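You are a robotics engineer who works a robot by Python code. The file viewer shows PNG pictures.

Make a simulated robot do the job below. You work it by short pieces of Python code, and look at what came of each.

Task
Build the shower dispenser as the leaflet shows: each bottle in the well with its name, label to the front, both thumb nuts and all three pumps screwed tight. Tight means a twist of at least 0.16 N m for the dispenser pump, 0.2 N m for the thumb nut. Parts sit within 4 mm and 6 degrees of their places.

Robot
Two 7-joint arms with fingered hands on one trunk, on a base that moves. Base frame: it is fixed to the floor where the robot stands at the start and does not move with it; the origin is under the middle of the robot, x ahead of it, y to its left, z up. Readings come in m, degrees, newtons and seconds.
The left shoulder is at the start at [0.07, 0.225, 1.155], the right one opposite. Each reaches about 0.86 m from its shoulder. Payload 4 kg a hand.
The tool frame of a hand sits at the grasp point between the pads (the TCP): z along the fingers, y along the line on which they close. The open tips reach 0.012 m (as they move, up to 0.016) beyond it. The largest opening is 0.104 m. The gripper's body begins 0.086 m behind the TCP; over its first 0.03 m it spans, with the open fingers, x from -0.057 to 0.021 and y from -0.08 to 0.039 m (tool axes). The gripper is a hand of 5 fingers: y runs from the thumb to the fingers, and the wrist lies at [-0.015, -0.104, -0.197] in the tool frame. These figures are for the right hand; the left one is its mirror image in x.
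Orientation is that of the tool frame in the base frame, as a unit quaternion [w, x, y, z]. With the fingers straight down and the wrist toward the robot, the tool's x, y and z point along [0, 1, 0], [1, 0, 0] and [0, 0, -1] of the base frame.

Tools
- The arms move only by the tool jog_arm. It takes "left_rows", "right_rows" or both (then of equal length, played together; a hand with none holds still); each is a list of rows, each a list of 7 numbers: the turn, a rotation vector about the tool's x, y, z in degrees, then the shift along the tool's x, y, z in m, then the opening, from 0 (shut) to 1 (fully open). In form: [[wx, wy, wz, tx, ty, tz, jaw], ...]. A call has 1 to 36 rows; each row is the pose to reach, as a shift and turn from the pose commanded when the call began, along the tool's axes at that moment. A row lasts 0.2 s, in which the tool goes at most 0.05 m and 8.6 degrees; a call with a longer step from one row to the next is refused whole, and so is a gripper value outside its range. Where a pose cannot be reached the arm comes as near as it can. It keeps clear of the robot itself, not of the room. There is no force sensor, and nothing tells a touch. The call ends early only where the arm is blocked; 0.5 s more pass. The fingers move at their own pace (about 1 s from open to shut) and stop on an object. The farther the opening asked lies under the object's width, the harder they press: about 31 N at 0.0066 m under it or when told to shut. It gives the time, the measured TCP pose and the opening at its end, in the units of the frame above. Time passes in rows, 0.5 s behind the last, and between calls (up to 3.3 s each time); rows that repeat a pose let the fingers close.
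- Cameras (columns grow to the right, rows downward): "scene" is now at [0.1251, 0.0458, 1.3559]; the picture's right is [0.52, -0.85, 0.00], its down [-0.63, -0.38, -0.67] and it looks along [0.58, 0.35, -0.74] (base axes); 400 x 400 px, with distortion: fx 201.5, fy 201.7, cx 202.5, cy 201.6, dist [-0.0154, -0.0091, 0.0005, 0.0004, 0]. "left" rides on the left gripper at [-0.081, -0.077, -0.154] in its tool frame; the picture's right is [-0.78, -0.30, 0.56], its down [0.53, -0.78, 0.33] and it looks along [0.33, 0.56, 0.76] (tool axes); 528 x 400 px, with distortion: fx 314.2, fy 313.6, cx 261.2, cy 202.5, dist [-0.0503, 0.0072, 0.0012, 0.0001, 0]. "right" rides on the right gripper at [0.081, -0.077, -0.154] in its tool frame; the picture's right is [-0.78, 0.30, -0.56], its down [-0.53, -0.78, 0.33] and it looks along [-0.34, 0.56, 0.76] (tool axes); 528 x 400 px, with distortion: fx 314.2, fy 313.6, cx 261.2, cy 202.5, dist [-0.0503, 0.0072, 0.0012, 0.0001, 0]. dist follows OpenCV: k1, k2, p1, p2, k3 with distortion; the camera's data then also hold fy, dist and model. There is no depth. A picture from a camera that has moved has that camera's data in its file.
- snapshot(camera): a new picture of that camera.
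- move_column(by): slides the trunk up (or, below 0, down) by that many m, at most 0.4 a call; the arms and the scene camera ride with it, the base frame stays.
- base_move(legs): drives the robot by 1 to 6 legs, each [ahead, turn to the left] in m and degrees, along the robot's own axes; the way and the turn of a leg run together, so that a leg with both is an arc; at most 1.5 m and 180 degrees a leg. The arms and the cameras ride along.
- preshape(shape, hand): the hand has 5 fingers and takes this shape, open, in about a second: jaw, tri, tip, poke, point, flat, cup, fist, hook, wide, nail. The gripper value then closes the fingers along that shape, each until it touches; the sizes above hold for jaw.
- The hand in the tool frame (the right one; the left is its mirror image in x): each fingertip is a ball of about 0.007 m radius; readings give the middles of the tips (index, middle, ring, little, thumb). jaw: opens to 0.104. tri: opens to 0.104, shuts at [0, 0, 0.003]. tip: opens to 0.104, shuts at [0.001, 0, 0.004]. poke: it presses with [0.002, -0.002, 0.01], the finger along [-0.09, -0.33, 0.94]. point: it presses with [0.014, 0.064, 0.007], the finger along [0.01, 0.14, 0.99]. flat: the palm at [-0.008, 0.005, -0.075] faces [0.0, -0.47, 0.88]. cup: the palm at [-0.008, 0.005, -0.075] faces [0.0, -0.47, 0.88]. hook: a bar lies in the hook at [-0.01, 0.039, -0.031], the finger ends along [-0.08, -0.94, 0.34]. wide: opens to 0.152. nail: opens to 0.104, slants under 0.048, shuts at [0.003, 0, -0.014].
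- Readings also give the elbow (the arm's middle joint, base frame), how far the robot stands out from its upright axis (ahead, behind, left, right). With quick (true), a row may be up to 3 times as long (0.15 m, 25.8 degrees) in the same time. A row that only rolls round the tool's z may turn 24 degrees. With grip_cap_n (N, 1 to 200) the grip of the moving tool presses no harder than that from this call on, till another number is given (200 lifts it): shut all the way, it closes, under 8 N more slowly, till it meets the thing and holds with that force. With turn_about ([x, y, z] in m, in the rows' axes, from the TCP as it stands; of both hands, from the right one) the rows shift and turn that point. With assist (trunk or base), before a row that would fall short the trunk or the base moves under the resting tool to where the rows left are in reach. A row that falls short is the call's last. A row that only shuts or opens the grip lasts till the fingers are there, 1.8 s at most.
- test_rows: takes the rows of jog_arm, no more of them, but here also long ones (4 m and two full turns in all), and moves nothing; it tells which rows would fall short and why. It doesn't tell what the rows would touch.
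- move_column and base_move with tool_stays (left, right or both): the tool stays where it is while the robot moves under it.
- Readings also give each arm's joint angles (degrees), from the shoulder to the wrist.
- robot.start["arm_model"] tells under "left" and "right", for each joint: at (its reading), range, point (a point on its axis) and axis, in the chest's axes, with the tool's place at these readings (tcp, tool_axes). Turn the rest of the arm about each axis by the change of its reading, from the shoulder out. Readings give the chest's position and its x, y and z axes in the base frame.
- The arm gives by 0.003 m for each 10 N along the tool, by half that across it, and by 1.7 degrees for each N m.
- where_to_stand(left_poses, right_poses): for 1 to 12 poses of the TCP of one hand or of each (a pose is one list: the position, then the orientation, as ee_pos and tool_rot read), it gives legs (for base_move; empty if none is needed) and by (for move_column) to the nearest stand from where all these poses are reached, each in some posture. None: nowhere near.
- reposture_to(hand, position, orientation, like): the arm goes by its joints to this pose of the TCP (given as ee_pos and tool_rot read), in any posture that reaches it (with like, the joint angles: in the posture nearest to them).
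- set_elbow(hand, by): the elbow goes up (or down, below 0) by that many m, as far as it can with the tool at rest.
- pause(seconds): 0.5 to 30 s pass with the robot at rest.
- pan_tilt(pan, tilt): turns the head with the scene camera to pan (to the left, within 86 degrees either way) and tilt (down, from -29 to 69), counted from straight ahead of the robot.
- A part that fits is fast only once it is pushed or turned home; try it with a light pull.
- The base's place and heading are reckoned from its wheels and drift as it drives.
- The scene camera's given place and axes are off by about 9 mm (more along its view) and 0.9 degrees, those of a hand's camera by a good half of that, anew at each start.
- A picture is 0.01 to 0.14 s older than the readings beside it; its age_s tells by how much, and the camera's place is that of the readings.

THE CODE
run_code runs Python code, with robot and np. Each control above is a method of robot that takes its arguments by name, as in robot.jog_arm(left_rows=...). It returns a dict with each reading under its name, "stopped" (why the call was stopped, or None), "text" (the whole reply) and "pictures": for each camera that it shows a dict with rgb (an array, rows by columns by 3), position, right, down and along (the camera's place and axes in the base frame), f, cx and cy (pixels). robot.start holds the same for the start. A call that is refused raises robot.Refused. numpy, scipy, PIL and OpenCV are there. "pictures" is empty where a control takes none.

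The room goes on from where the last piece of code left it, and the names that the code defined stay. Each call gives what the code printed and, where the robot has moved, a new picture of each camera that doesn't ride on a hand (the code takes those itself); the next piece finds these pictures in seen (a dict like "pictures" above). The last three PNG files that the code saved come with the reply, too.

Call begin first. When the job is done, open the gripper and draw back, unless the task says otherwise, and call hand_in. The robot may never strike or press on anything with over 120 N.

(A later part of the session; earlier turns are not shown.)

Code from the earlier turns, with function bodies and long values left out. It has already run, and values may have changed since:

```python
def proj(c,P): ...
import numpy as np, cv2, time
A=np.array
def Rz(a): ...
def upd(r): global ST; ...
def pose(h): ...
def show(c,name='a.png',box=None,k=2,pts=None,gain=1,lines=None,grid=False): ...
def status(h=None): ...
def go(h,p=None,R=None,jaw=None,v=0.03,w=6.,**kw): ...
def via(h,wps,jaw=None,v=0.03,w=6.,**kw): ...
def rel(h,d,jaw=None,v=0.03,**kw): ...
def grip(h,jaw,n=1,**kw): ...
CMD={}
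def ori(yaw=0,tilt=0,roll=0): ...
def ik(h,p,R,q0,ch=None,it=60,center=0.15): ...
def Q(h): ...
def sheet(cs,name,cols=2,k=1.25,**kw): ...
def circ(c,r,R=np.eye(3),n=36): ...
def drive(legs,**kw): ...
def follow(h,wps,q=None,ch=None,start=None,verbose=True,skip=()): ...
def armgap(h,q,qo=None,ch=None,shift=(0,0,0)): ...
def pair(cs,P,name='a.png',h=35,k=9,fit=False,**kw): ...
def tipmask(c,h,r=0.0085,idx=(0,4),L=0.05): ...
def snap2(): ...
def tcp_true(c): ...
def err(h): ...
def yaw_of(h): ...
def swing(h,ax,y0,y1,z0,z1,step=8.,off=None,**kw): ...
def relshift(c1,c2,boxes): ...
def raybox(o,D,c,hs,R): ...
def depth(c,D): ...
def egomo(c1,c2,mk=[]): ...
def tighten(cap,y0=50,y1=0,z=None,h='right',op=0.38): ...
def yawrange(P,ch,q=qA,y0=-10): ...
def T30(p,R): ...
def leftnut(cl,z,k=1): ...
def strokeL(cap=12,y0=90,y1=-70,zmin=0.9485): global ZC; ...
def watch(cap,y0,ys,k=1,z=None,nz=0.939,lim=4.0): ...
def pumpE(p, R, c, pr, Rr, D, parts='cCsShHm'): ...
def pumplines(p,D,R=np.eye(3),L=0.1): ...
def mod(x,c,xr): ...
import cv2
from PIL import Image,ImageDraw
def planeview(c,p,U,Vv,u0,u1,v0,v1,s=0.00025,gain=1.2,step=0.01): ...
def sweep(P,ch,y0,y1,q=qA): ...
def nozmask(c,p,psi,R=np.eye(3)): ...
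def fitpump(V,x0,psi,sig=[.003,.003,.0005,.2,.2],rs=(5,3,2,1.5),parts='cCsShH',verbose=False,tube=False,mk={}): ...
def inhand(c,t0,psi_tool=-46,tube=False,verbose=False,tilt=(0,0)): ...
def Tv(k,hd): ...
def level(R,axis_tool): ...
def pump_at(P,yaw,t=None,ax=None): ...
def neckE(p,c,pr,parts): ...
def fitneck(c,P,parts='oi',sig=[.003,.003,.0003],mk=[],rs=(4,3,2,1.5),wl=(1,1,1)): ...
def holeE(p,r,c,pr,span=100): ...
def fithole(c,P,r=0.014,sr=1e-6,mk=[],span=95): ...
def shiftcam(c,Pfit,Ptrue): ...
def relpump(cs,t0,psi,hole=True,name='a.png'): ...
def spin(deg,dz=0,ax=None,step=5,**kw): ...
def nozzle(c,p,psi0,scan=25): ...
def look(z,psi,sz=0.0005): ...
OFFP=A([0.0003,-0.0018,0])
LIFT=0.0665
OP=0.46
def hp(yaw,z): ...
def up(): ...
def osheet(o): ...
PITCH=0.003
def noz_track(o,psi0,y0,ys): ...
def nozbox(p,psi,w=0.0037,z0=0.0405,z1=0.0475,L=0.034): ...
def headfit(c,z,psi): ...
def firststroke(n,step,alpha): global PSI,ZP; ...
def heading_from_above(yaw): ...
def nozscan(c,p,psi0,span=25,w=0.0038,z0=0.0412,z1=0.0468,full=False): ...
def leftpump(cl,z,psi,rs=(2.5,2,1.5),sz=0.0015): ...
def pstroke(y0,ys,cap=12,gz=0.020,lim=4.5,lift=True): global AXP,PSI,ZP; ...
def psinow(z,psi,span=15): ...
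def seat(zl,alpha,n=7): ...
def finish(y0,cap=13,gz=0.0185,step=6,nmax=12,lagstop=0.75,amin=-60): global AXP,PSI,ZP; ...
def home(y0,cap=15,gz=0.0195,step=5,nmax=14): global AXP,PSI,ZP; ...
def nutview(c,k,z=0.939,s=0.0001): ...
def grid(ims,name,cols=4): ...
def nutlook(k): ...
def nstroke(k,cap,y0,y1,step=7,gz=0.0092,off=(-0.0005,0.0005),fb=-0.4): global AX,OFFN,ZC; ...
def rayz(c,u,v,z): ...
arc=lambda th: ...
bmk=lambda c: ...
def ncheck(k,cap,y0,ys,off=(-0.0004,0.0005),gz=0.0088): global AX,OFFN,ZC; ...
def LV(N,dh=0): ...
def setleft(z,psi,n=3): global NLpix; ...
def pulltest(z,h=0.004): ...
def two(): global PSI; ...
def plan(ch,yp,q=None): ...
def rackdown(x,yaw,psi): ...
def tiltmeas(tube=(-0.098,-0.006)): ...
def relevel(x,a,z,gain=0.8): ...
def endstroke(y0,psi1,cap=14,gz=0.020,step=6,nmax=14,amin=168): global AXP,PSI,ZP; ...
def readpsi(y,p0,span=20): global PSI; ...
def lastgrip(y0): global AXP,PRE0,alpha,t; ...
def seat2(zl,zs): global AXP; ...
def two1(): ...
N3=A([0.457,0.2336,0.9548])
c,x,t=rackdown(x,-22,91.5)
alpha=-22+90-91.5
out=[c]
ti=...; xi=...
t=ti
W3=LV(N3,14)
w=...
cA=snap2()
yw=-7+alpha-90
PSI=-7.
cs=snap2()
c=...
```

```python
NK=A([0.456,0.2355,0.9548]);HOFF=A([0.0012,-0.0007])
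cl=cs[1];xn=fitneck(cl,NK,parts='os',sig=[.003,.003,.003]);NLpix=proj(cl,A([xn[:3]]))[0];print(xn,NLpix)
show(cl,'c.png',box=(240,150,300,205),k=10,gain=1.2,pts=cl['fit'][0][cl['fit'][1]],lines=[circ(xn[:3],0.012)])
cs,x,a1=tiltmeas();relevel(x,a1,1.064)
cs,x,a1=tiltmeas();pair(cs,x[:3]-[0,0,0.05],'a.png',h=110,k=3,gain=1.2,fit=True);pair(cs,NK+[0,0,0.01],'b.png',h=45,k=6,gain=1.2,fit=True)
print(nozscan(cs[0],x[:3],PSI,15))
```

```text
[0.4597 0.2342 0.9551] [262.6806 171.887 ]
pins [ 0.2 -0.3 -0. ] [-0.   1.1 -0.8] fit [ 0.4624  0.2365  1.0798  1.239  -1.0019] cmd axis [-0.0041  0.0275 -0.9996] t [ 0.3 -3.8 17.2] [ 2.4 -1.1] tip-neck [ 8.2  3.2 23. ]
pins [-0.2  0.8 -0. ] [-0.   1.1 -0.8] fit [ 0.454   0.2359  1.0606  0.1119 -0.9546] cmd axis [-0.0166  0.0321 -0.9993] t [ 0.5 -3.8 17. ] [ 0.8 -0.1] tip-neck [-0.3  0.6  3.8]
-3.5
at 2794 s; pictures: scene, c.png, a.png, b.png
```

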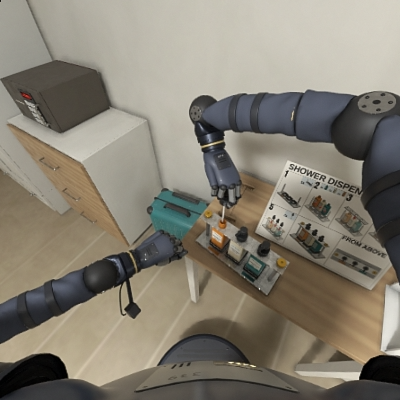

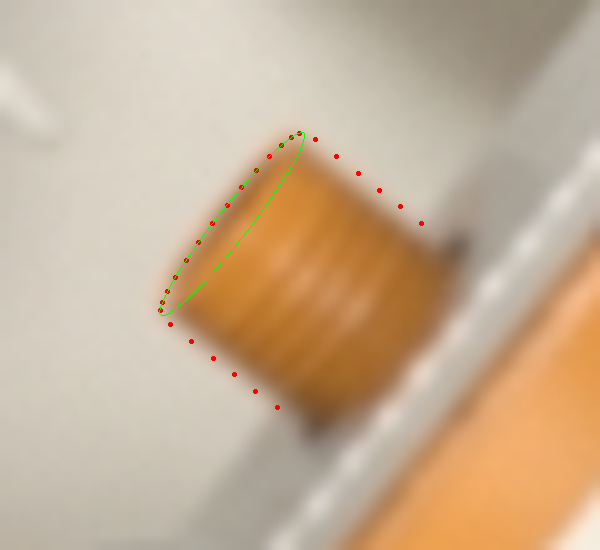

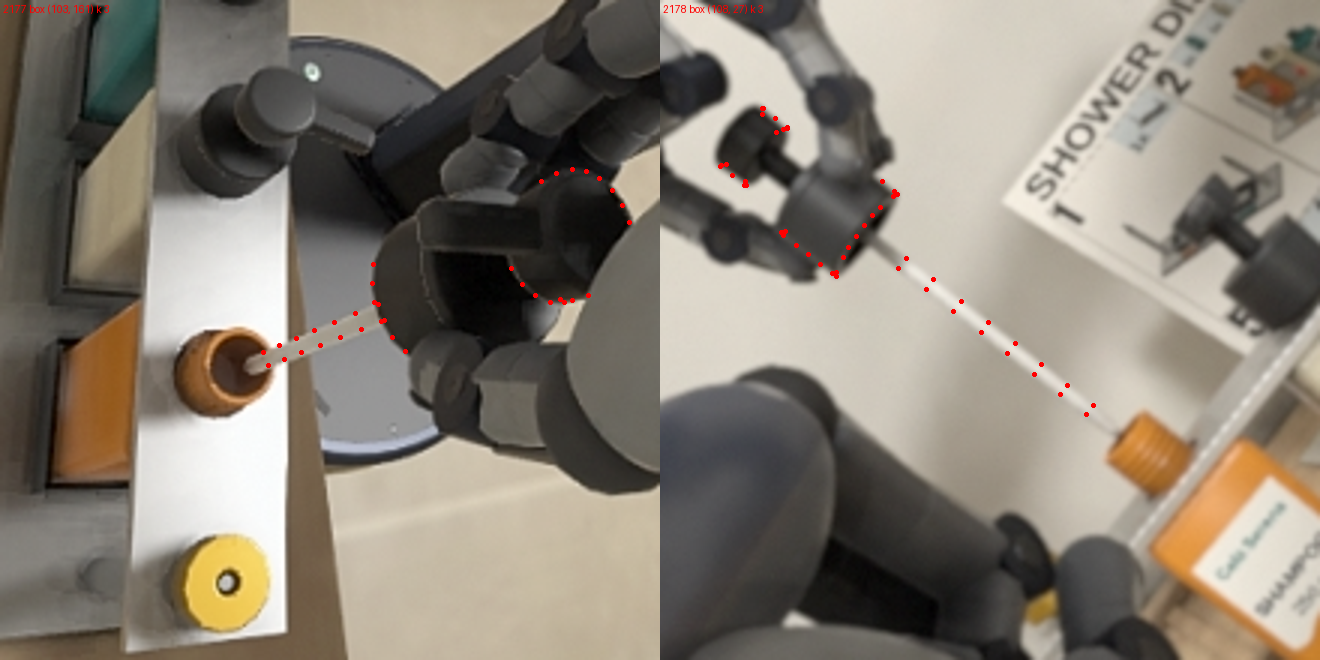

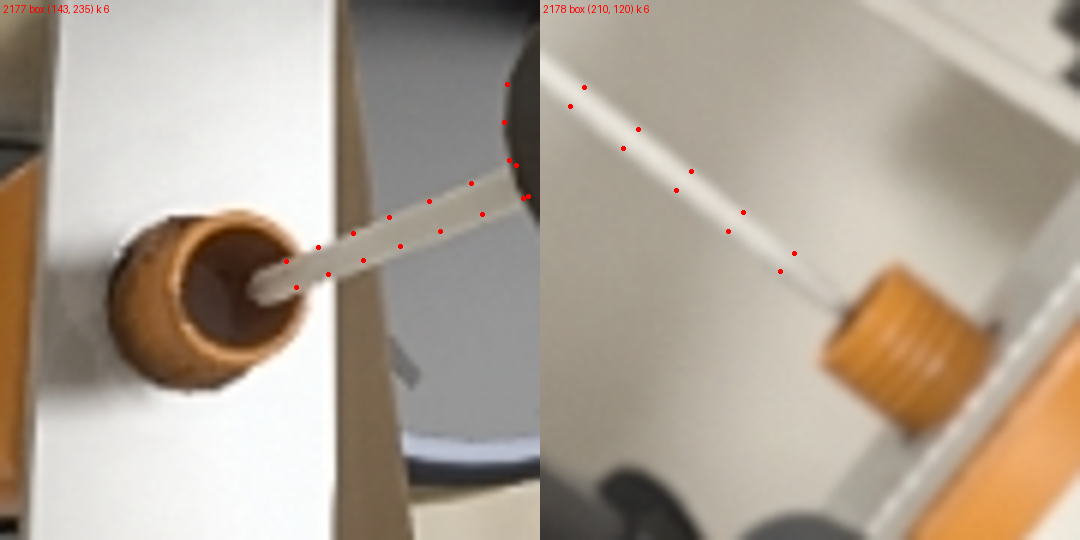

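```python
rel('right',[0.0005,0,-0.02],v=0.004);rel('right',[0.0005,0,-0.03],v=0.008)
cs,x,a1=tiltmeas(tube=(-0.05,-0.006));relevel(x,a1,0.972,gain=0.5)
cs=snap2();xi,t=inhand(cs[0],t,psi_tool=alpha);xl=leftpump(cs[1],0.972,PSI,rs=(5,4,3,2,1.5),sz=0.003);print(xi,xl)
rel('right',[0,0,0.9592-xl[2]],v=0.003)
cs=snap2();xi,t=inhand(cs[0],t,psi_tool=alpha);print(xi,t,nozscan(cs[0],xi[:3],PSI,15),yaw_of('right'))
x=relpump(cs,t,PSI)
```

```text
pins [ 1.2 -0.7 -0.5] [-0.   1.  -0.8] fit [ 0.455   0.2347  1.0104  0.2463 -0.8345] cmd axis [-0.0136  0.0331 -0.9994] t [ 0.6 -3.8 16.8] [0.8 0.3] tip-neck [  0.5  -0.4 -46.3]
[ 0.4593  0.236   0.9736 -0.7208 -0.1109] [ 0.4561  0.2361  0.9735 -0.2465 -0.2509]
[0.455  0.2375 0.9598 0.5772 1.611 ] [ 0.0001 -0.003   0.0168] -2.5 -120.49057368844593
pins [ 1.4 -0.4 -0.8] [-0.   1.2 -0.8] pump-neck mm [0.48 1.71 4.18] tilt [0.8 1.4]
at 2801 s; pictures: scene, a.png
```

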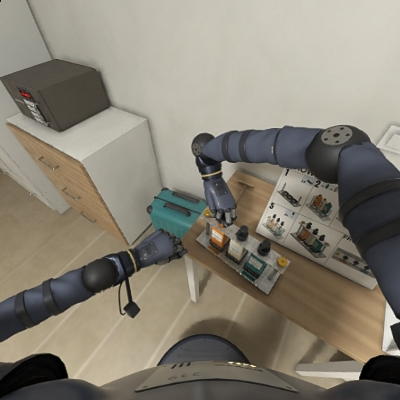

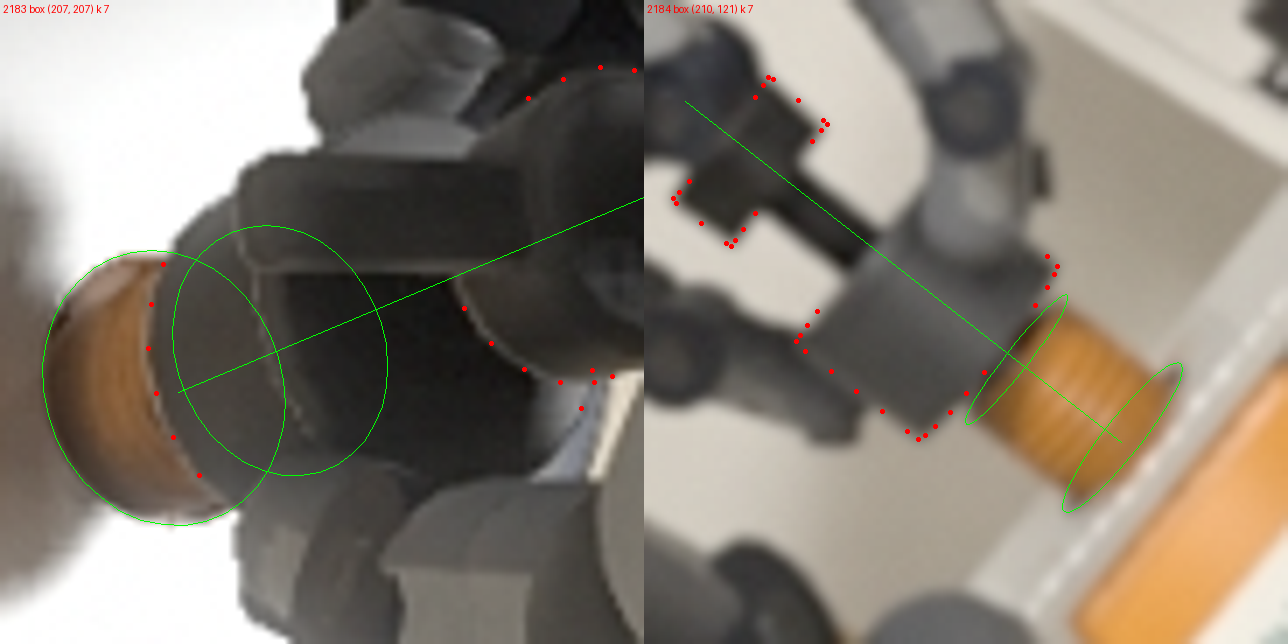

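```python
rel('right',[-0.0004,-0.0015,0],v=0.002)
cs=snap2();x=relpump(cs,t,PSI,name='b.png');d=x[:3]-NK
if np.linalg.norm(d[:2])>0.0009:
    rel('right',[-0.8*d[0],-0.8*d[1],0],v=0.002);cs=snap2();x=relpump(cs,t,PSI,name='b.png');d=x[:3]-NK
assert np.linalg.norm(d[:2])<0.0013
xl=leftpump(cs[1],0.959,PSI,rs=(4,3,2,1.5),sz=0.003);print(xl)
zl,o=seat2(xl[2],0.9445)
pair(o[-1],NK+[0,0,0.008],'a.png',h=46,k=7,gain=1.4,fit=True)
if zl<0.9462:
    o=firststroke(3,17,alpha)
```

```text
pins [ 1.1 -0.3 -0.6] [-0.   1.1 -0.8] pump-neck mm [-0.02  0.72  4.04] tilt [1.  0.6]
[ 0.456   0.2359  0.959  -0.1402 -0.2188]
[0.4559 0.2356 0.9553] -3.6 of 3.5 err [-0.3  1.8 -0.1] in hand [ 0.3 -3.  16.8] [0.2 0.1]
[0.4559 0.2355 0.9545] -0.8 of 3.5 err [-1.1  1.4  3.7] in hand [ 1.1 -3.2 16.2] [ 0.2 -2.1]
held up
at 2803 s; pictures: scene, b.png, a.png
```

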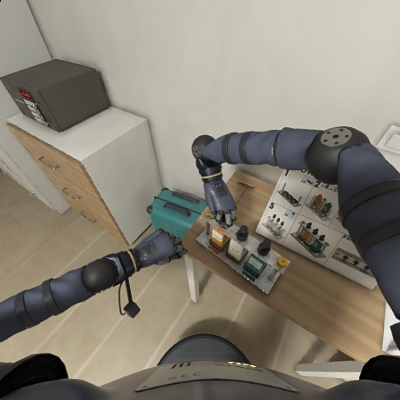

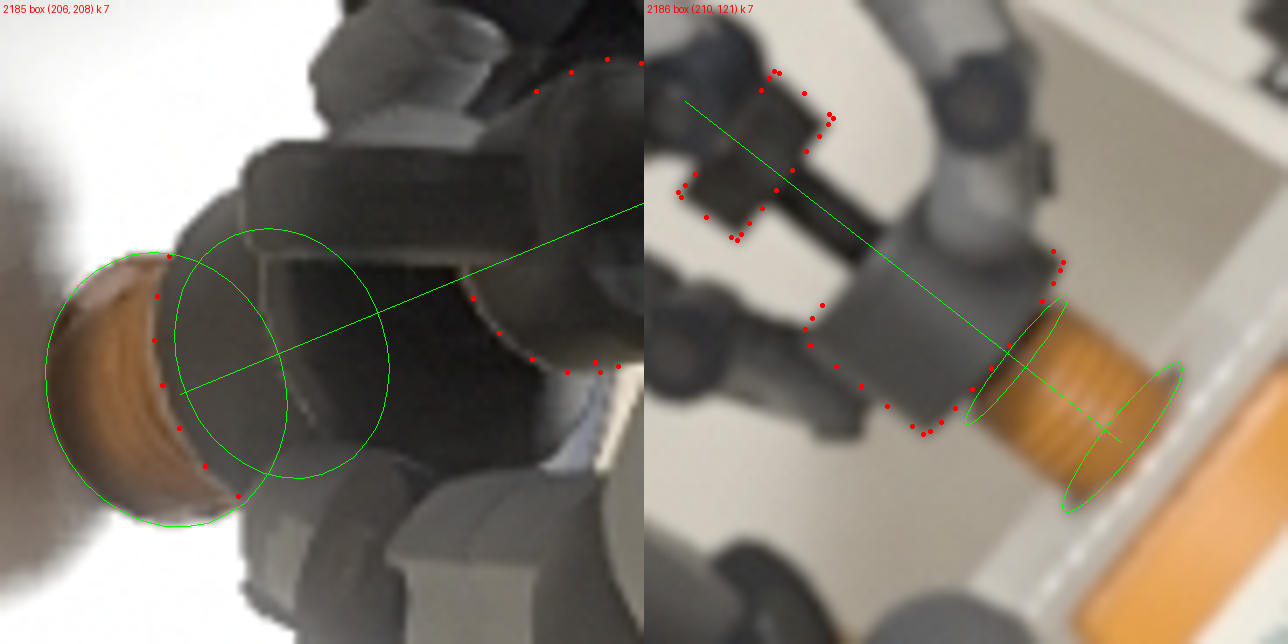

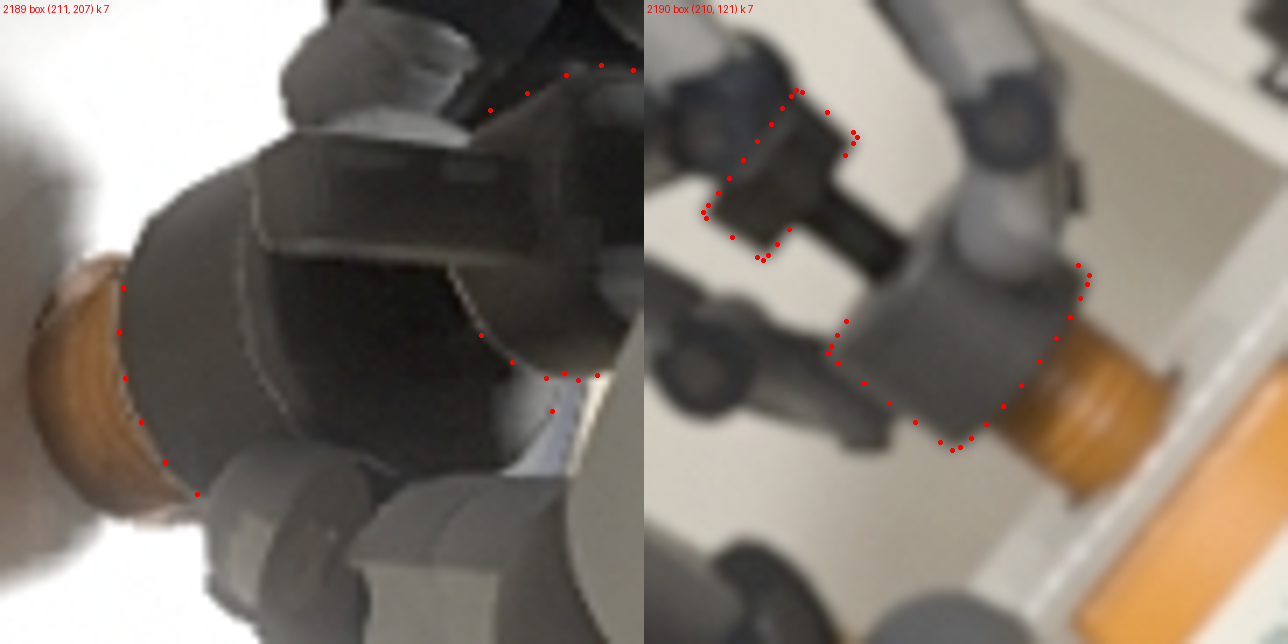

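```python
rel('right',[0,0,0.0055],v=0.002);rel('right',[0.0011,-0.0002,0],v=0.002)
cs=snap2();x=relpump(cs,t,PSI,name='b.png');print(inhand(cs[0],t,psi_tool=alpha))
xl=leftpump(cs[1],0.957,PSI,rs=(4,3,2,1.5),sz=0.003);print(xl)
zl,o=seat2(xl[2],0.9445)
pair(o[-1],NK+[0,0,0.008],'a.png',h=46,k=7,gain=1.4,fit=True)
if zl<0.9462:
    o=firststroke(3,17,alpha)
```

```text
pins [-0.5  0.5  0.2] [-0.1  1.1 -0.9] pump-neck mm [ 1.72 -0.    2.7 ] tilt [ 0.9 -0.4]
(array([0.4581, 0.2357, 0.9585, 0.852 , 0.3926]), array([ 0.0007, -0.0031,  0.0166]))
[ 0.4559  0.2354  0.9575 -0.0059 -0.2964]
[0.456  0.2355 0.9547] -2.8 of 3.5 err [-0.1  1.4  2.7] in hand [ 0.8 -3.1 16.6] [0.8 0.3]
[0.456  0.235  0.9506] -4.1 of 3.5 err [-0.1  1.4  1.2] in hand [ 0.4 -3.3 16.8] [1.3 0.4]
[0.456  0.2351 0.947 ] -3.6 of 2.9 err [1.1 1.1 1.6] in hand [ 0.8 -4.1 16.5] [1.  0.1]
push [0.4561 0.2351 0.9443] err [-0.2 -0.5  3.2] in hand [ 1.7 -3.5 16.5] [ 0.5 -0.8]
-137 [0.456  0.2352 0.9445] err [ 0.1 -0.6  3. ] [ 0.12 -0.11  0.29] in hand [ 1.1 -3.9 16. ] [ 1.  -0.7] [  90.    4. -118.   57.  -49.   96.   37.]
-154 [0.456  0.2348 0.9443] err [-0.2  0.7  1.6] [-0.03 -0.13  0.33] in hand [ 0.8 -4.  16.4] [ 2.  -1.7] [  89.    9. -116.   60.  -45.   90.   50.]
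-171 [0.4561 0.2351 0.9437] err [0.6 1.1 4.2] [-0.02 -0.27 -0.02] in hand [ 1.4 -4.2 15.8] [ 1.4 -1.4] [  90.   14. -116.   65.  -42.   81.   63.]
pull [0.4561 0.2345 0.9441] [ 0.1 -0.1 -1.4]
open 0.9434936419263565 [0.4572 0.2348 0.9439]
at 2815 s; pictures: scene, b.png, a.png
```

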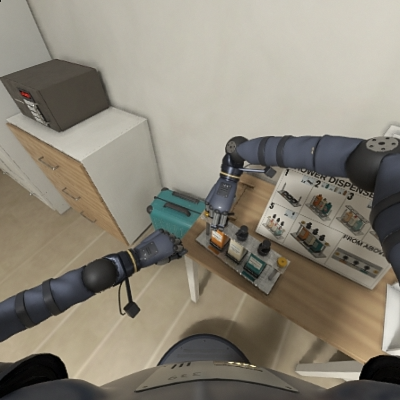

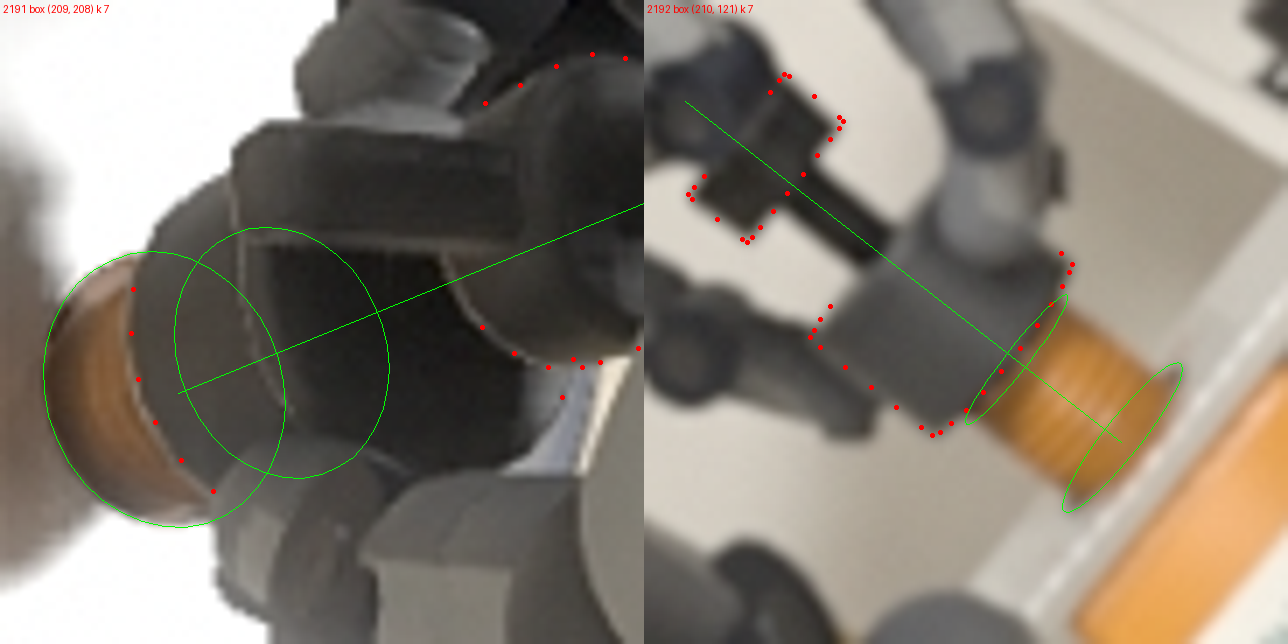

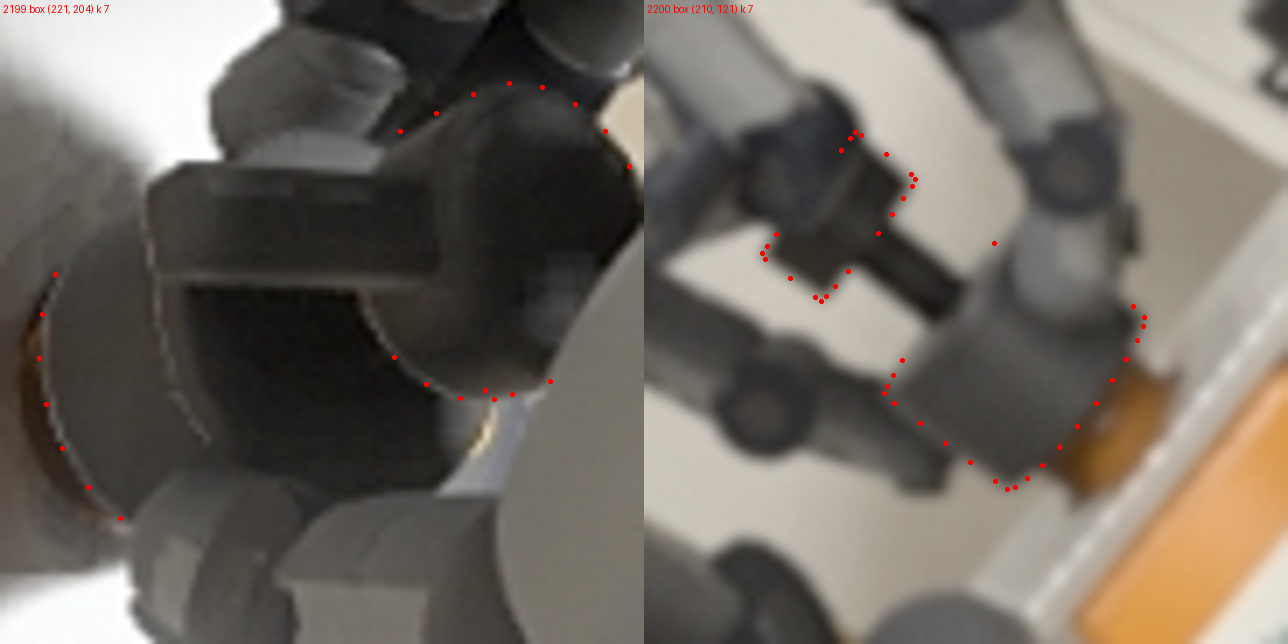

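```python
PSI%=360;ZP=0.9437;AXP=A([0.4577,0.2348,0.])
grip('right',OP);p,R=CMD['right'];go('right',A([p[0],p[1],ZP+LIFT]),R,v=0.012);go('right',*hp(-160,ZP+LIFT),v=0.005)
readpsi(-160,PSI,12)
def two3():
    o=pstroke(45,[-40,-100,-153],cap=11,gz=0.0205)
    y0=min(45,PSI-90+15);o2=pstroke(y0,[-60,-153],cap=11,gz=0.0185)
    readpsi(-153,PSI-2,12);return o,o2
o,o2=two3()
sheet([k[0] for k in (o[0],o[2],o2[0],o2[-1])],'s.png',k=1.6,box=(130,90,440,400),gain=1.5)
```

```text
read psi 305.0
alpha 190 psi 305.0 z 0.9440 (exp 0.9437) in tool [ 0.2 -3.2 19.7] axis [0.4571 0.2343] yawerr 0.01
   -40 z 0.9440 err [-0.3  0.2 -0.1] [0.02 0.11 0.25] [[8.9, 17.0], [-8.7, 17.6], [0.6, -23.9]]
   -100 z 0.9434 err [ 0.7 -0.8  1.3] [0.   0.   0.25] [[9.4, 17.0], [-9.3, 18.2], [-0.3, -23.8]]
   -153 z 0.9432 err [1.5 0.3 1. ] [-0.16 -0.2   0.09] [[9.2, 16.7], [-9.3, 18.2], [0.2, -23.8]]
  open z 0.9427 (exp 0.9421) springback [-0.606  0.037 -0.031 -0.028  0.031 -0.056] psi 107.0
alpha 15 psi 108.5 z 0.9426 (exp 0.9423) in tool [ 0.1 -2.2 18.4] axis [0.4573 0.2338] yawerr 0.03
   -60 z 0.9422 err [-0.7 -0.3  2.6] [-0.11 -0.32  0.18] [[9.0, 18.0], [-9.3, 17.2], [-0.1, -24.3]]
   -153 z 0.9412 err [0.6 1.  2. ] [-0.2   0.16  0.09] [[7.9, 17.2], [-9.3, 17.2], [-0.6, -23.7]]
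  open z 0.9412 (exp 0.9407) springback [-0.236  0.145 -0.15   0.018 -0.005 -0.035] psi -73.0
read psi 288.0
at 2863 s; pictures: scene, c.png, s.png
```

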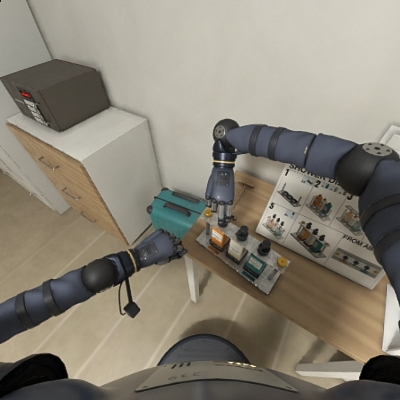

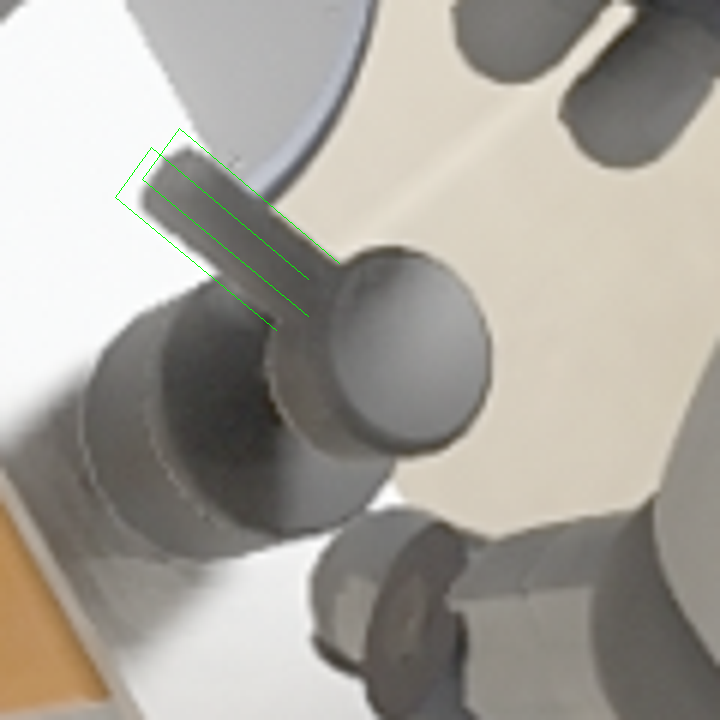

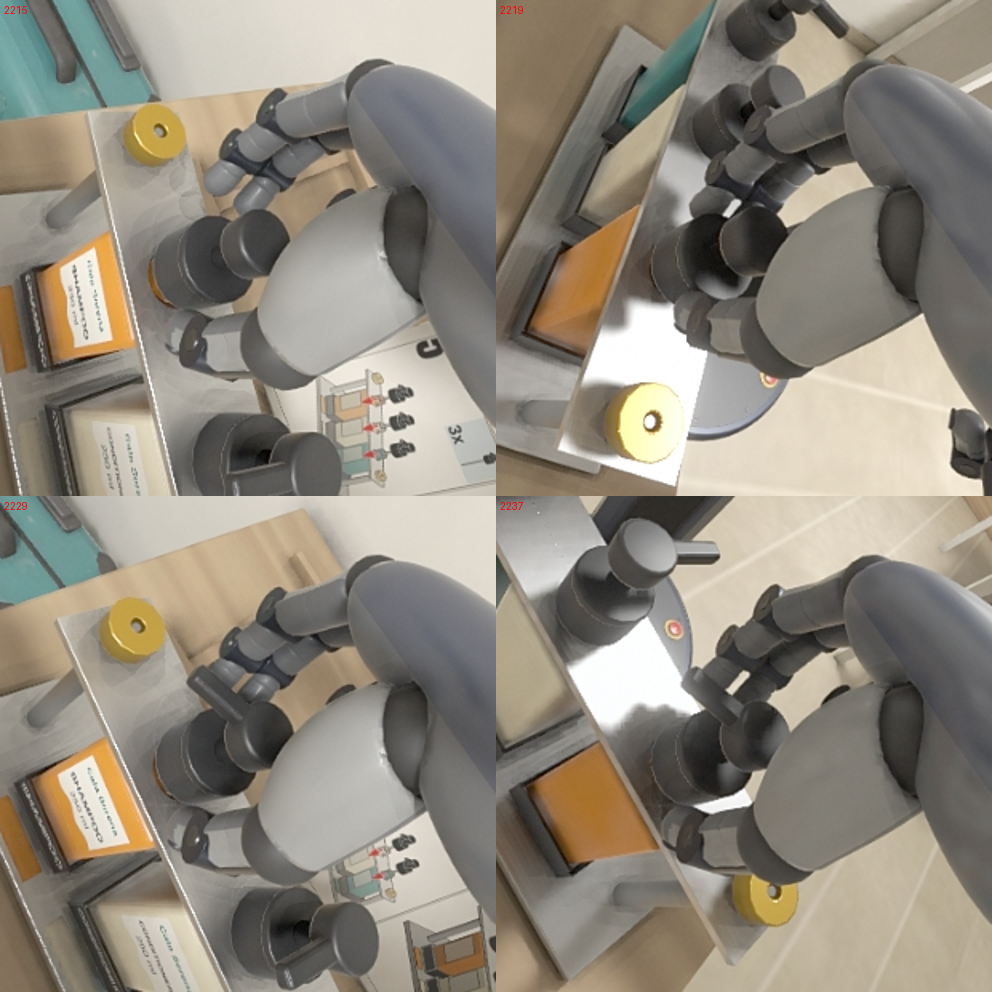

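```python
o,o2=two3()
o=pstroke(45,[45-(PSI-238)],cap=11,gz=0.0205);print(PSI)
```

```text
alpha 207 psi 288.0 z 0.9410 (exp 0.9409) in tool [ 0.  -2.4 19.3] axis [0.4571 0.234 ] yawerr 0.01
   -40 z 0.9411 err [1.3 1.7 1. ] [ 0.21 -0.15  0.09] [[8.8, 17.7], [-9.1, 19.0], [0.3, -23.6]]
   -100 z 0.9403 err [-0.  -0.8  2.4] [-0.32 -0.03  0.25] [[8.8, 17.7], [-9.1, 18.3], [0.3, -23.6]]
   -153 z 0.9398 err [-0.2 -0.   0.8] [-0.45  0.17 -0.14] [[8.8, 17.0], [-9.1, 18.3], [0.3, -23.6]]
  open z 0.9397 (exp 0.9392) springback [-0.101  0.534 -0.182  0.091 -0.105 -0.054] psi 90.0
alpha 15 psi 88.0 z 0.9398 (exp 0.9394) in tool [ 0.  -2.4 19.5] axis [0.4575 0.2339] yawerr 0.05
   -60 z 0.9391 err [-1.2  0.5  1.6] [-0.18 -0.18  0.02] [[9.2, 19.0], [-9.3, 18.6], [-1.3, -23.0]]
   -153 z 0.9385 err [0.2 0.5 0.8] [-0.2   0.16  0.2 ] [[9.2, 19.0], [-8.4, 18.0], [0.0, -22.6]]
  open z 0.9383 (exp 0.9380) springback [ 0.179 -0.28  -0.051 -0.016 -0.098 -0.026] psi -77.0
read psi 285.0
alpha 210 psi 285.0 z 0.9381 (exp 0.9381) in tool [-1.  -2.1 18.8] axis [0.4569 0.234 ] yawerr 0.01
   -2.0 z 0.9373 err [0.8 1.2 1.3] [ 0.25 -0.07  0.27] [[8.8, 17.8], [-7.7, 20.2], [-0.2, -21.0]]
  open z 0.9368 (exp 0.9377) springback [ 0.561 -0.822 -0.055 -0.     0.092 -0.019] psi 238.0
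238.0
at 2922 s; pictures: scene, c.png
```

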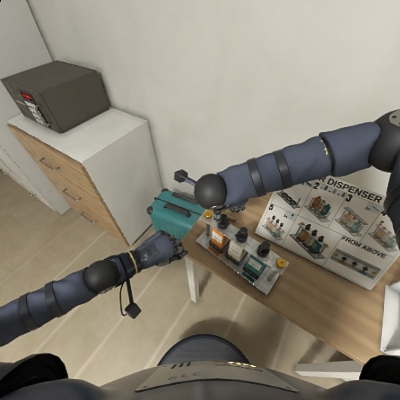

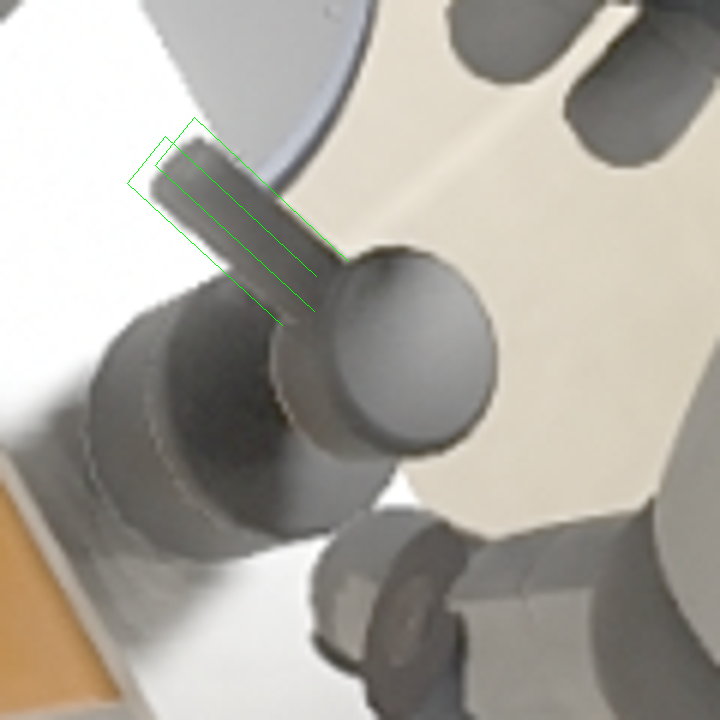

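```python
o=endstroke(PSI-90+234-360,186,cap=15)
readpsi(45,175,35)
```

```text
alpha 234.0 z 0.9376 in tool [ 0.6 -1.2 18.4]
  base [-1.5  1.7  0.2] [0.01 0.11 0.25] [[8.9, 19.2], [-8.7, 18.6], [0.9, -21.2]]
  yaw -36.0 psi if free 180 err [-1.3  1.7  0.2] yawerr 0.2 [[8.9, 19.2], [-8.7, 18.6], [0.9, -21.2]]
  yaw -42.0 psi if free 174 err [-1.3  1.8  0.2] yawerr 0.24 [[8.9, 19.2], [-8.7, 18.6], [0.9, -21.2]]
  yaw -48.0 psi if free 168 err [-1.1  1.9  0.2] yawerr 0.36 [[8.9, 19.2], [-8.7, 18.6], [0.9, -21.2]]
  yaw -54.0 psi if free 162 err [-1.2  1.9  0.1] yawerr 0.29 [[8.9, 19.2], [-8.3, 17.5], [0.9, -21.2]]
  yaw -60.0 psi if free 156 err [-0.8  1.9  0.3] yawerr 0.51 [[8.2, 18.3], [-8.3, 17.5], [0.1, -22.4]]
  yaw -66.0 psi if free 150 err [1.3 1.4 0.4] yawerr 0.34 [[8.2, 18.3], [-8.2, 17.7], [0.1, -22.4]]
  yaw -72.0 psi if free 144 err [1.4 1.5 0.3] yawerr 0.42 [[8.2, 18.3], [-8.2, 17.7], [0.1, -22.4]]
  yaw -78.0 psi if free 138 err [1.7 1.1 0.6] yawerr 0.18 [[8.2, 18.3], [-7.7, 17.9], [-1.8, -22.3]]
  yaw -84.0 psi if free 132 err [1.5 1.3 0.4] yawerr 0.47 [[8.2, 18.3], [-7.7, 17.9], [-2.9, -20.9]]
  yaw -90.0 psi if free 126 err [1.9 1.7 0.4] yawerr 0.65 [[8.2, 18.3], [-8.3, 18.6], [-3.5, -21.5]]
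  yaw -96.0 psi if free 120 err [ 2.1  0.9 -1. ] yawerr 1.03 [[8.2, 16.6], [-8.3, 18.6], [1.6, -20.9]]
  springback [-2.375 -0.137  1.437  0.064  0.081 -0.535] yawerr 0.42
read psi 142.0
at 2944 s; pictures: scene, c.png
```

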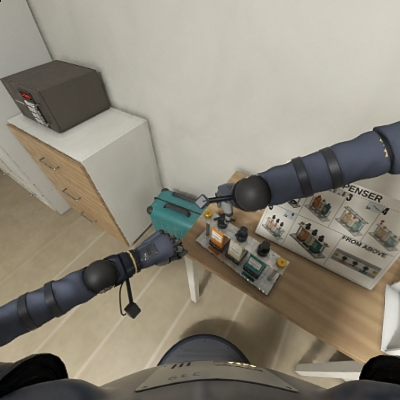

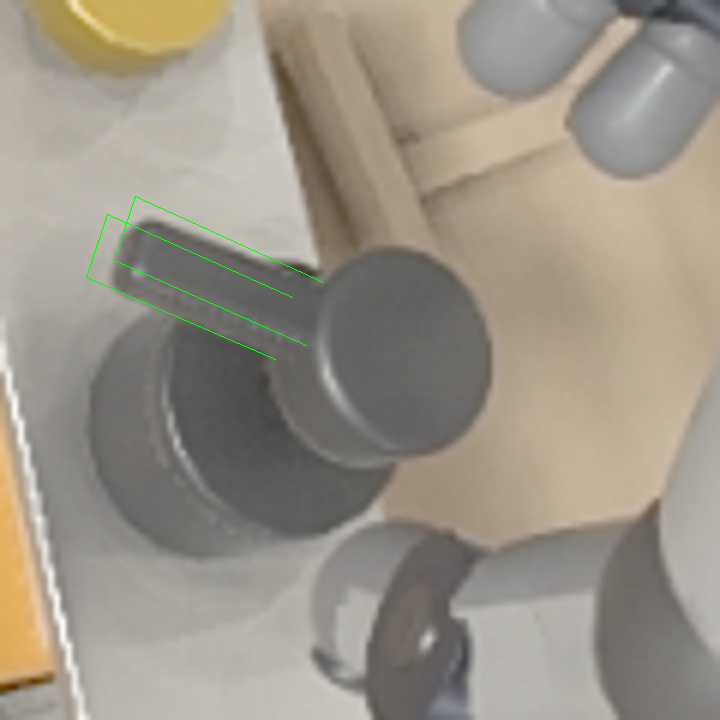

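```python
def gripat(y0,cap=15,gz=0.0185):
    global AXP,PSI
    swing('right',AXP,yaw_of('right'),y0,ZP+LIFT,ZP+LIFT,off=OFFP) if abs(yaw_of('right')-y0)>0.5 else None
    go('right',*hp(y0,ZP+0.034),v=0.01)
    cs,xl,x,d=look(ZP,PSI);AXP[:2]=0.5*AXP[:2]+0.5*d[:2];dz=d[2]-x[2]
    go('right',*hp(y0,ZP+dz+gz),v=0.005);e0=err('right')
    cs,xl,x,d=look(ZP,PSI);tt=pose('right')[1].T@(x[:3]-tcp_true(cs[0]));PSI=nozscan(cs[0],x[:3],PSI,12)
    print(f'psi {PSI} z {xl[2]:.4f} in tool {(tt*1000).round(1)} err',e0[0].round(1),e0[1].round(2))
    grip('right',0.0,grip_cap_n=cap);return e0
def stepw(dg,dz=0.,span=22):
    global PSI
    spin(dg,PITCH*dg/360+dz,step=3.5,tol=0.012)
    cs=snap2();p=headfit(cs[0],ZP,PSI);PSI=nozscan(cs[0],p,PSI+dg*0.7,span);T=A(ST['right_fingertips']);e=err('right');zl=leftpump(cs[1],ZP,PSI)[2]
    print('  yaw',round(yaw_of('right'),1),'psi',PSI,'alpha',round((yaw_of('right')+90-PSI+180)%360-180),f'z {zl:.4f}','err',e[0].round(1),'yawerr',round(e[1][2],2),(T[[0,1,4],:2]*1000).round(1).tolist())
    return e,T
PSI=142.;ZP=0.9370
e0=gripat(24)
for i in range(10):
    e,T=stepw(5 if i<6 else 8)
    if np.linalg.norm((e[0]-e0[0])[:2])>4.5: break
```

```text
psi 144.0 z 0.9369 in tool [ 0.7 -2.6 18. ] err [2.3 0.2 2.3] [-0.11 -0.04  0.11]
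  yaw 29.0 psi 145.5 alpha -26 z 0.9371 err [ 2.2 -0.2  2.3] yawerr 0.15 [[7.5, 18.8], [-8.3, 18.1], [0.8, -22.8]]
  yaw 34.0 psi 147.0 alpha -23 z 0.9370 err [0.7 0.5 1.7] yawerr -0.35 [[7.5, 18.8], [-8.3, 18.1], [3.3, -22.1]]
  yaw 39.0 psi 143.0 alpha -14 z 0.9371 err [1.  1.  1.7] yawerr -0.39 [[7.5, 18.8], [-9.5, 16.9], [3.3, -22.1]]
  yaw 44.0 psi 152.5 alpha -18 z 0.9375 err [-0.4  0.8  1. ] yawerr 0.07 [[9.4, 17.6], [-7.3, 19.2], [-5.0, -20.8]]
  yaw 49.0 psi 173.0 alpha -34 z 0.9375 err [-0.2 -0.6  0.5] yawerr -0.12 [[8.7, 17.9], [-7.9, 17.9], [-2.3, -21.8]]
  yaw 54.0 psi 172.5 alpha -28 z 0.9375 err [-0.3 -0.3  0.7] yawerr -0.26 [[8.3, 18.2], [-7.9, 17.9], [-0.4, -21.1]]
  yaw 62.0 psi 172.6 alpha -21 z 0.9374 err [0.5 0.6 0.6] yawerr -0.07 [[7.7, 19.4], [-9.1, 17.5], [2.7, -22.5]]
  yaw 70.0 psi 195.2 alpha -35 z 0.9375 err [-1.1  1.7  1.3] yawerr -0.26 [[9.2, 17.8], [-8.3, 17.8], [-2.4, -21.2]]
  yaw 78.0 psi 198.29999999999998 alpha -30 z 0.9375 err [1.5 0.4 2.3] yawerr -0.31 [[9.2, 17.8], [-8.3, 17.8], [-1.6, -23.0]]
  yaw 86.0 psi 203.39999999999998 alpha -27 z 0.9373 err [-0.1 -0.1  1.1] yawerr -0.31 [[9.2, 17.8], [-9.1, 16.2], [0.7, -22.8]]
at 2959 s; pictures: scene
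```

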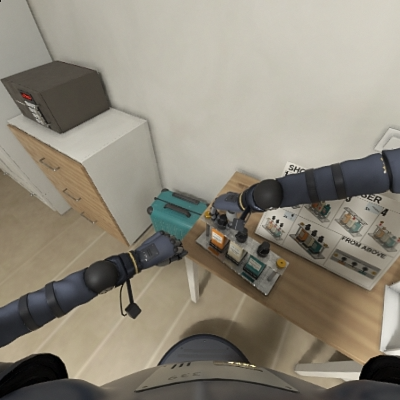

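```python
for i in range(14):
    e,T=stepw(-6,dz=-0.0005 if i<2 else 0,span=16)
    al=(yaw_of('right')+90-PSI+180)%360-180
    if np.linalg.norm((e[0]-e0[0])[:2])>4.8 or al<-53: break
robot.pause(seconds=0.5);ca=snap2();grip('right',OP);cs,xl,x,d=look(ZP,PSI);PSI=nozscan(cs[0],x[:3],PSI,20)
print(f'  open z {xl[2]:.4f} springback',egomo(ca[0],cs[0])[0],'yawerr',err('right')[1][2].round(2),'psi',PSI)
up();readpsi(yaw_of('right'),PSI,15)
```

```text
yaw 80.0 psi 201.2 alpha -31 z 0.9374 err [-0.6  0.4  1.6] yawerr 0.15 [[9.2, 17.8], [-9.1, 16.2], [-1.6, -21.8]]
  yaw 74.0 psi 200.5 alpha -36 z 0.9375 err [-0.5  0.1  2.2] yawerr -0.05 [[9.3, 18.2], [-9.5, 18.5], [-2.6, -20.9]]
  yaw 68.0 psi 189.8 alpha -32 z 0.9375 err [-0.6  0.   1.7] yawerr 0.1 [[8.4, 18.6], [-9.3, 17.6], [-0.5, -21.4]]
  yaw 62.0 psi 183.60000000000002 alpha -32 z 0.9373 err [-0.8  0.1  1.1] yawerr 0.08 [[8.4, 18.6], [-9.3, 17.6], [-0.5, -21.4]]
  yaw 56.0 psi 177.90000000000003 alpha -32 z 0.9371 err [-0.5  0.2  1.7] yawerr 0.28 [[8.4, 18.6], [-9.3, 17.6], [-0.5, -21.4]]
  yaw 50.0 psi 171.70000000000005 alpha -32 z 0.9371 err [0.6 1.7 2.7] yawerr 0.3 [[8.4, 18.6], [-9.3, 17.6], [-0.5, -21.4]]
  yaw 44.0 psi 170.00000000000006 alpha -36 z 0.9373 err [0.3 1.4 2.5] yawerr 0.18 [[8.4, 18.6], [-8.7, 18.3], [-1.9, -21.5]]
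  yaw 38.0 psi 170.30000000000007 alpha -42 z 0.9371 err [-0.   1.5  2.5] yawerr 0.38 [[8.3, 16.5], [-7.8, 17.7], [-4.8, -21.7]]
  yaw 32.0 psi 171.10000000000008 alpha -49 z 0.9372 err [-0.5  1.1  2.1] yawerr 0.61 [[9.0, 16.7], [-7.8, 17.7], [-4.8, -21.7]]
  yaw 26.0 psi 171.4000000000001 alpha -55 z 0.9371 err [-0.   1.   2.1] yawerr 0.74 [[9.0, 16.7], [-7.8, 17.7], [-5.5, -21.2]]
  open z 0.9370 springback [ 0.021 -0.38  -0.745 -0.065  0.022 -0.702] yawerr 0.06 psi 171.4000000000001
read psi 170.9000000000001
at 2970 s; pictures: scene, c.png
```

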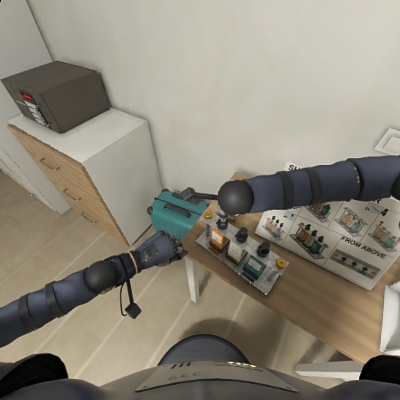

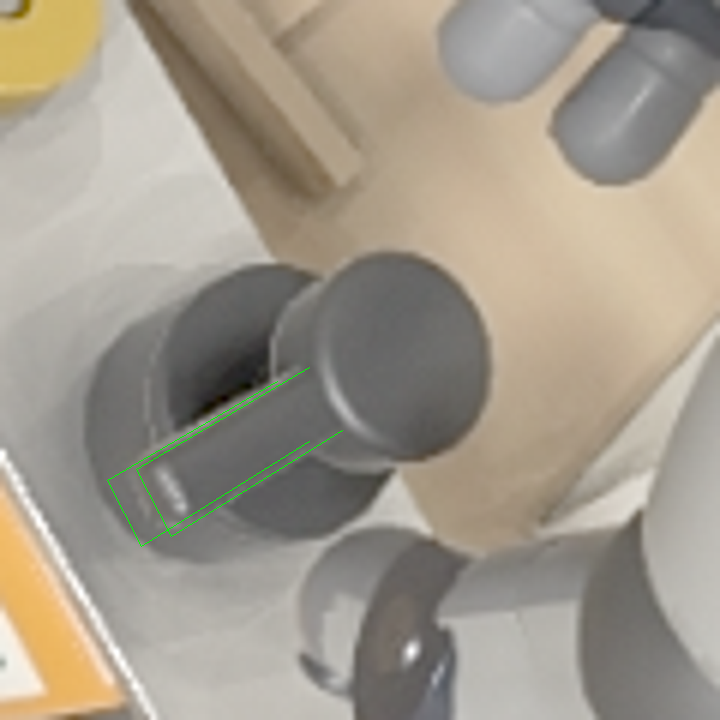

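```python
go('right',A([0.48,0.20,1.09]),ori(20),v=0.02)
pL,RL=CMD['left'];pL=pL.copy();c=snap2()[1];print(c['position'])
dz=0.9365-c['position'][2]
r=follow('left',[(pL+A([0,0,dz]),RL)])
go('left',pL+A([0,0,dz]),RL,v=0.015)
c=snap2()[1];print(c['position'],Q('left').round(0))
show(c,'a.png',k=2,gain=1.2)
def upright(c,P,w=0.035,h0=-0.018,h1=0.055,s=0.0001,gain=1.2):
    d=P-c['position'];d[2]=0;d/=np.linalg.norm(d);U=A([d[1],-d[0],0])
    us=np.arange(-w,w,s);vs=np.arange(h1,h0,-s);G=P+us[None,:,None]*U+vs[:,None,None]*A([0,0,1.])
    uv=proj(c,G.reshape(-1,3)).reshape(len(vs),len(us),2).astype(np.float32)
    im=Image.fromarray(np.clip(cv2.remap(c['rgb'],uv[...,0],uv[...,1],cv2.INTER_CUBIC)*gain,0,255).astype(np.uint8));dr=ImageDraw.Draw(im)
    for v in np.arange(-0.015,h1,0.005): dr.line([(0,(h1-v)/s),(25,(h1-v)/s)],fill=(255,0,0));dr.text((27,(h1-v)/s-5),f'{v*1000:.0f}',fill=(255,0,0))
    return im
NKS={1:A([0.457,0.2352,0.935]),0:A([0.4493,0.1600,0.935]),-1:A([0.4418,0.0855,0.935])}
ims=[upright(c,NKS[k].copy(),w=0.025) for k in (1,0,-1)];o=Image.new('RGB',(1500,ims[0].size[1]))
for i,im in enumerate(ims): o.paste(im,(500*i,0))
o.save('b.png')
```

```text
[0.1356 0.2571 1.    ]
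   [  4  51 -52 114  23   0  -3] err 0.0 m 25 el [-0.17  0.45  1.08] [('palm-disp', 0.103), ('palm-table', 0.133), ('wrist-table', 0.175)]
[0.135  0.2569 0.9375] [  4.  51. -52. 114.  23.   0.  -2.]
at 2973 s; pictures: scene, a.png, b.png
```

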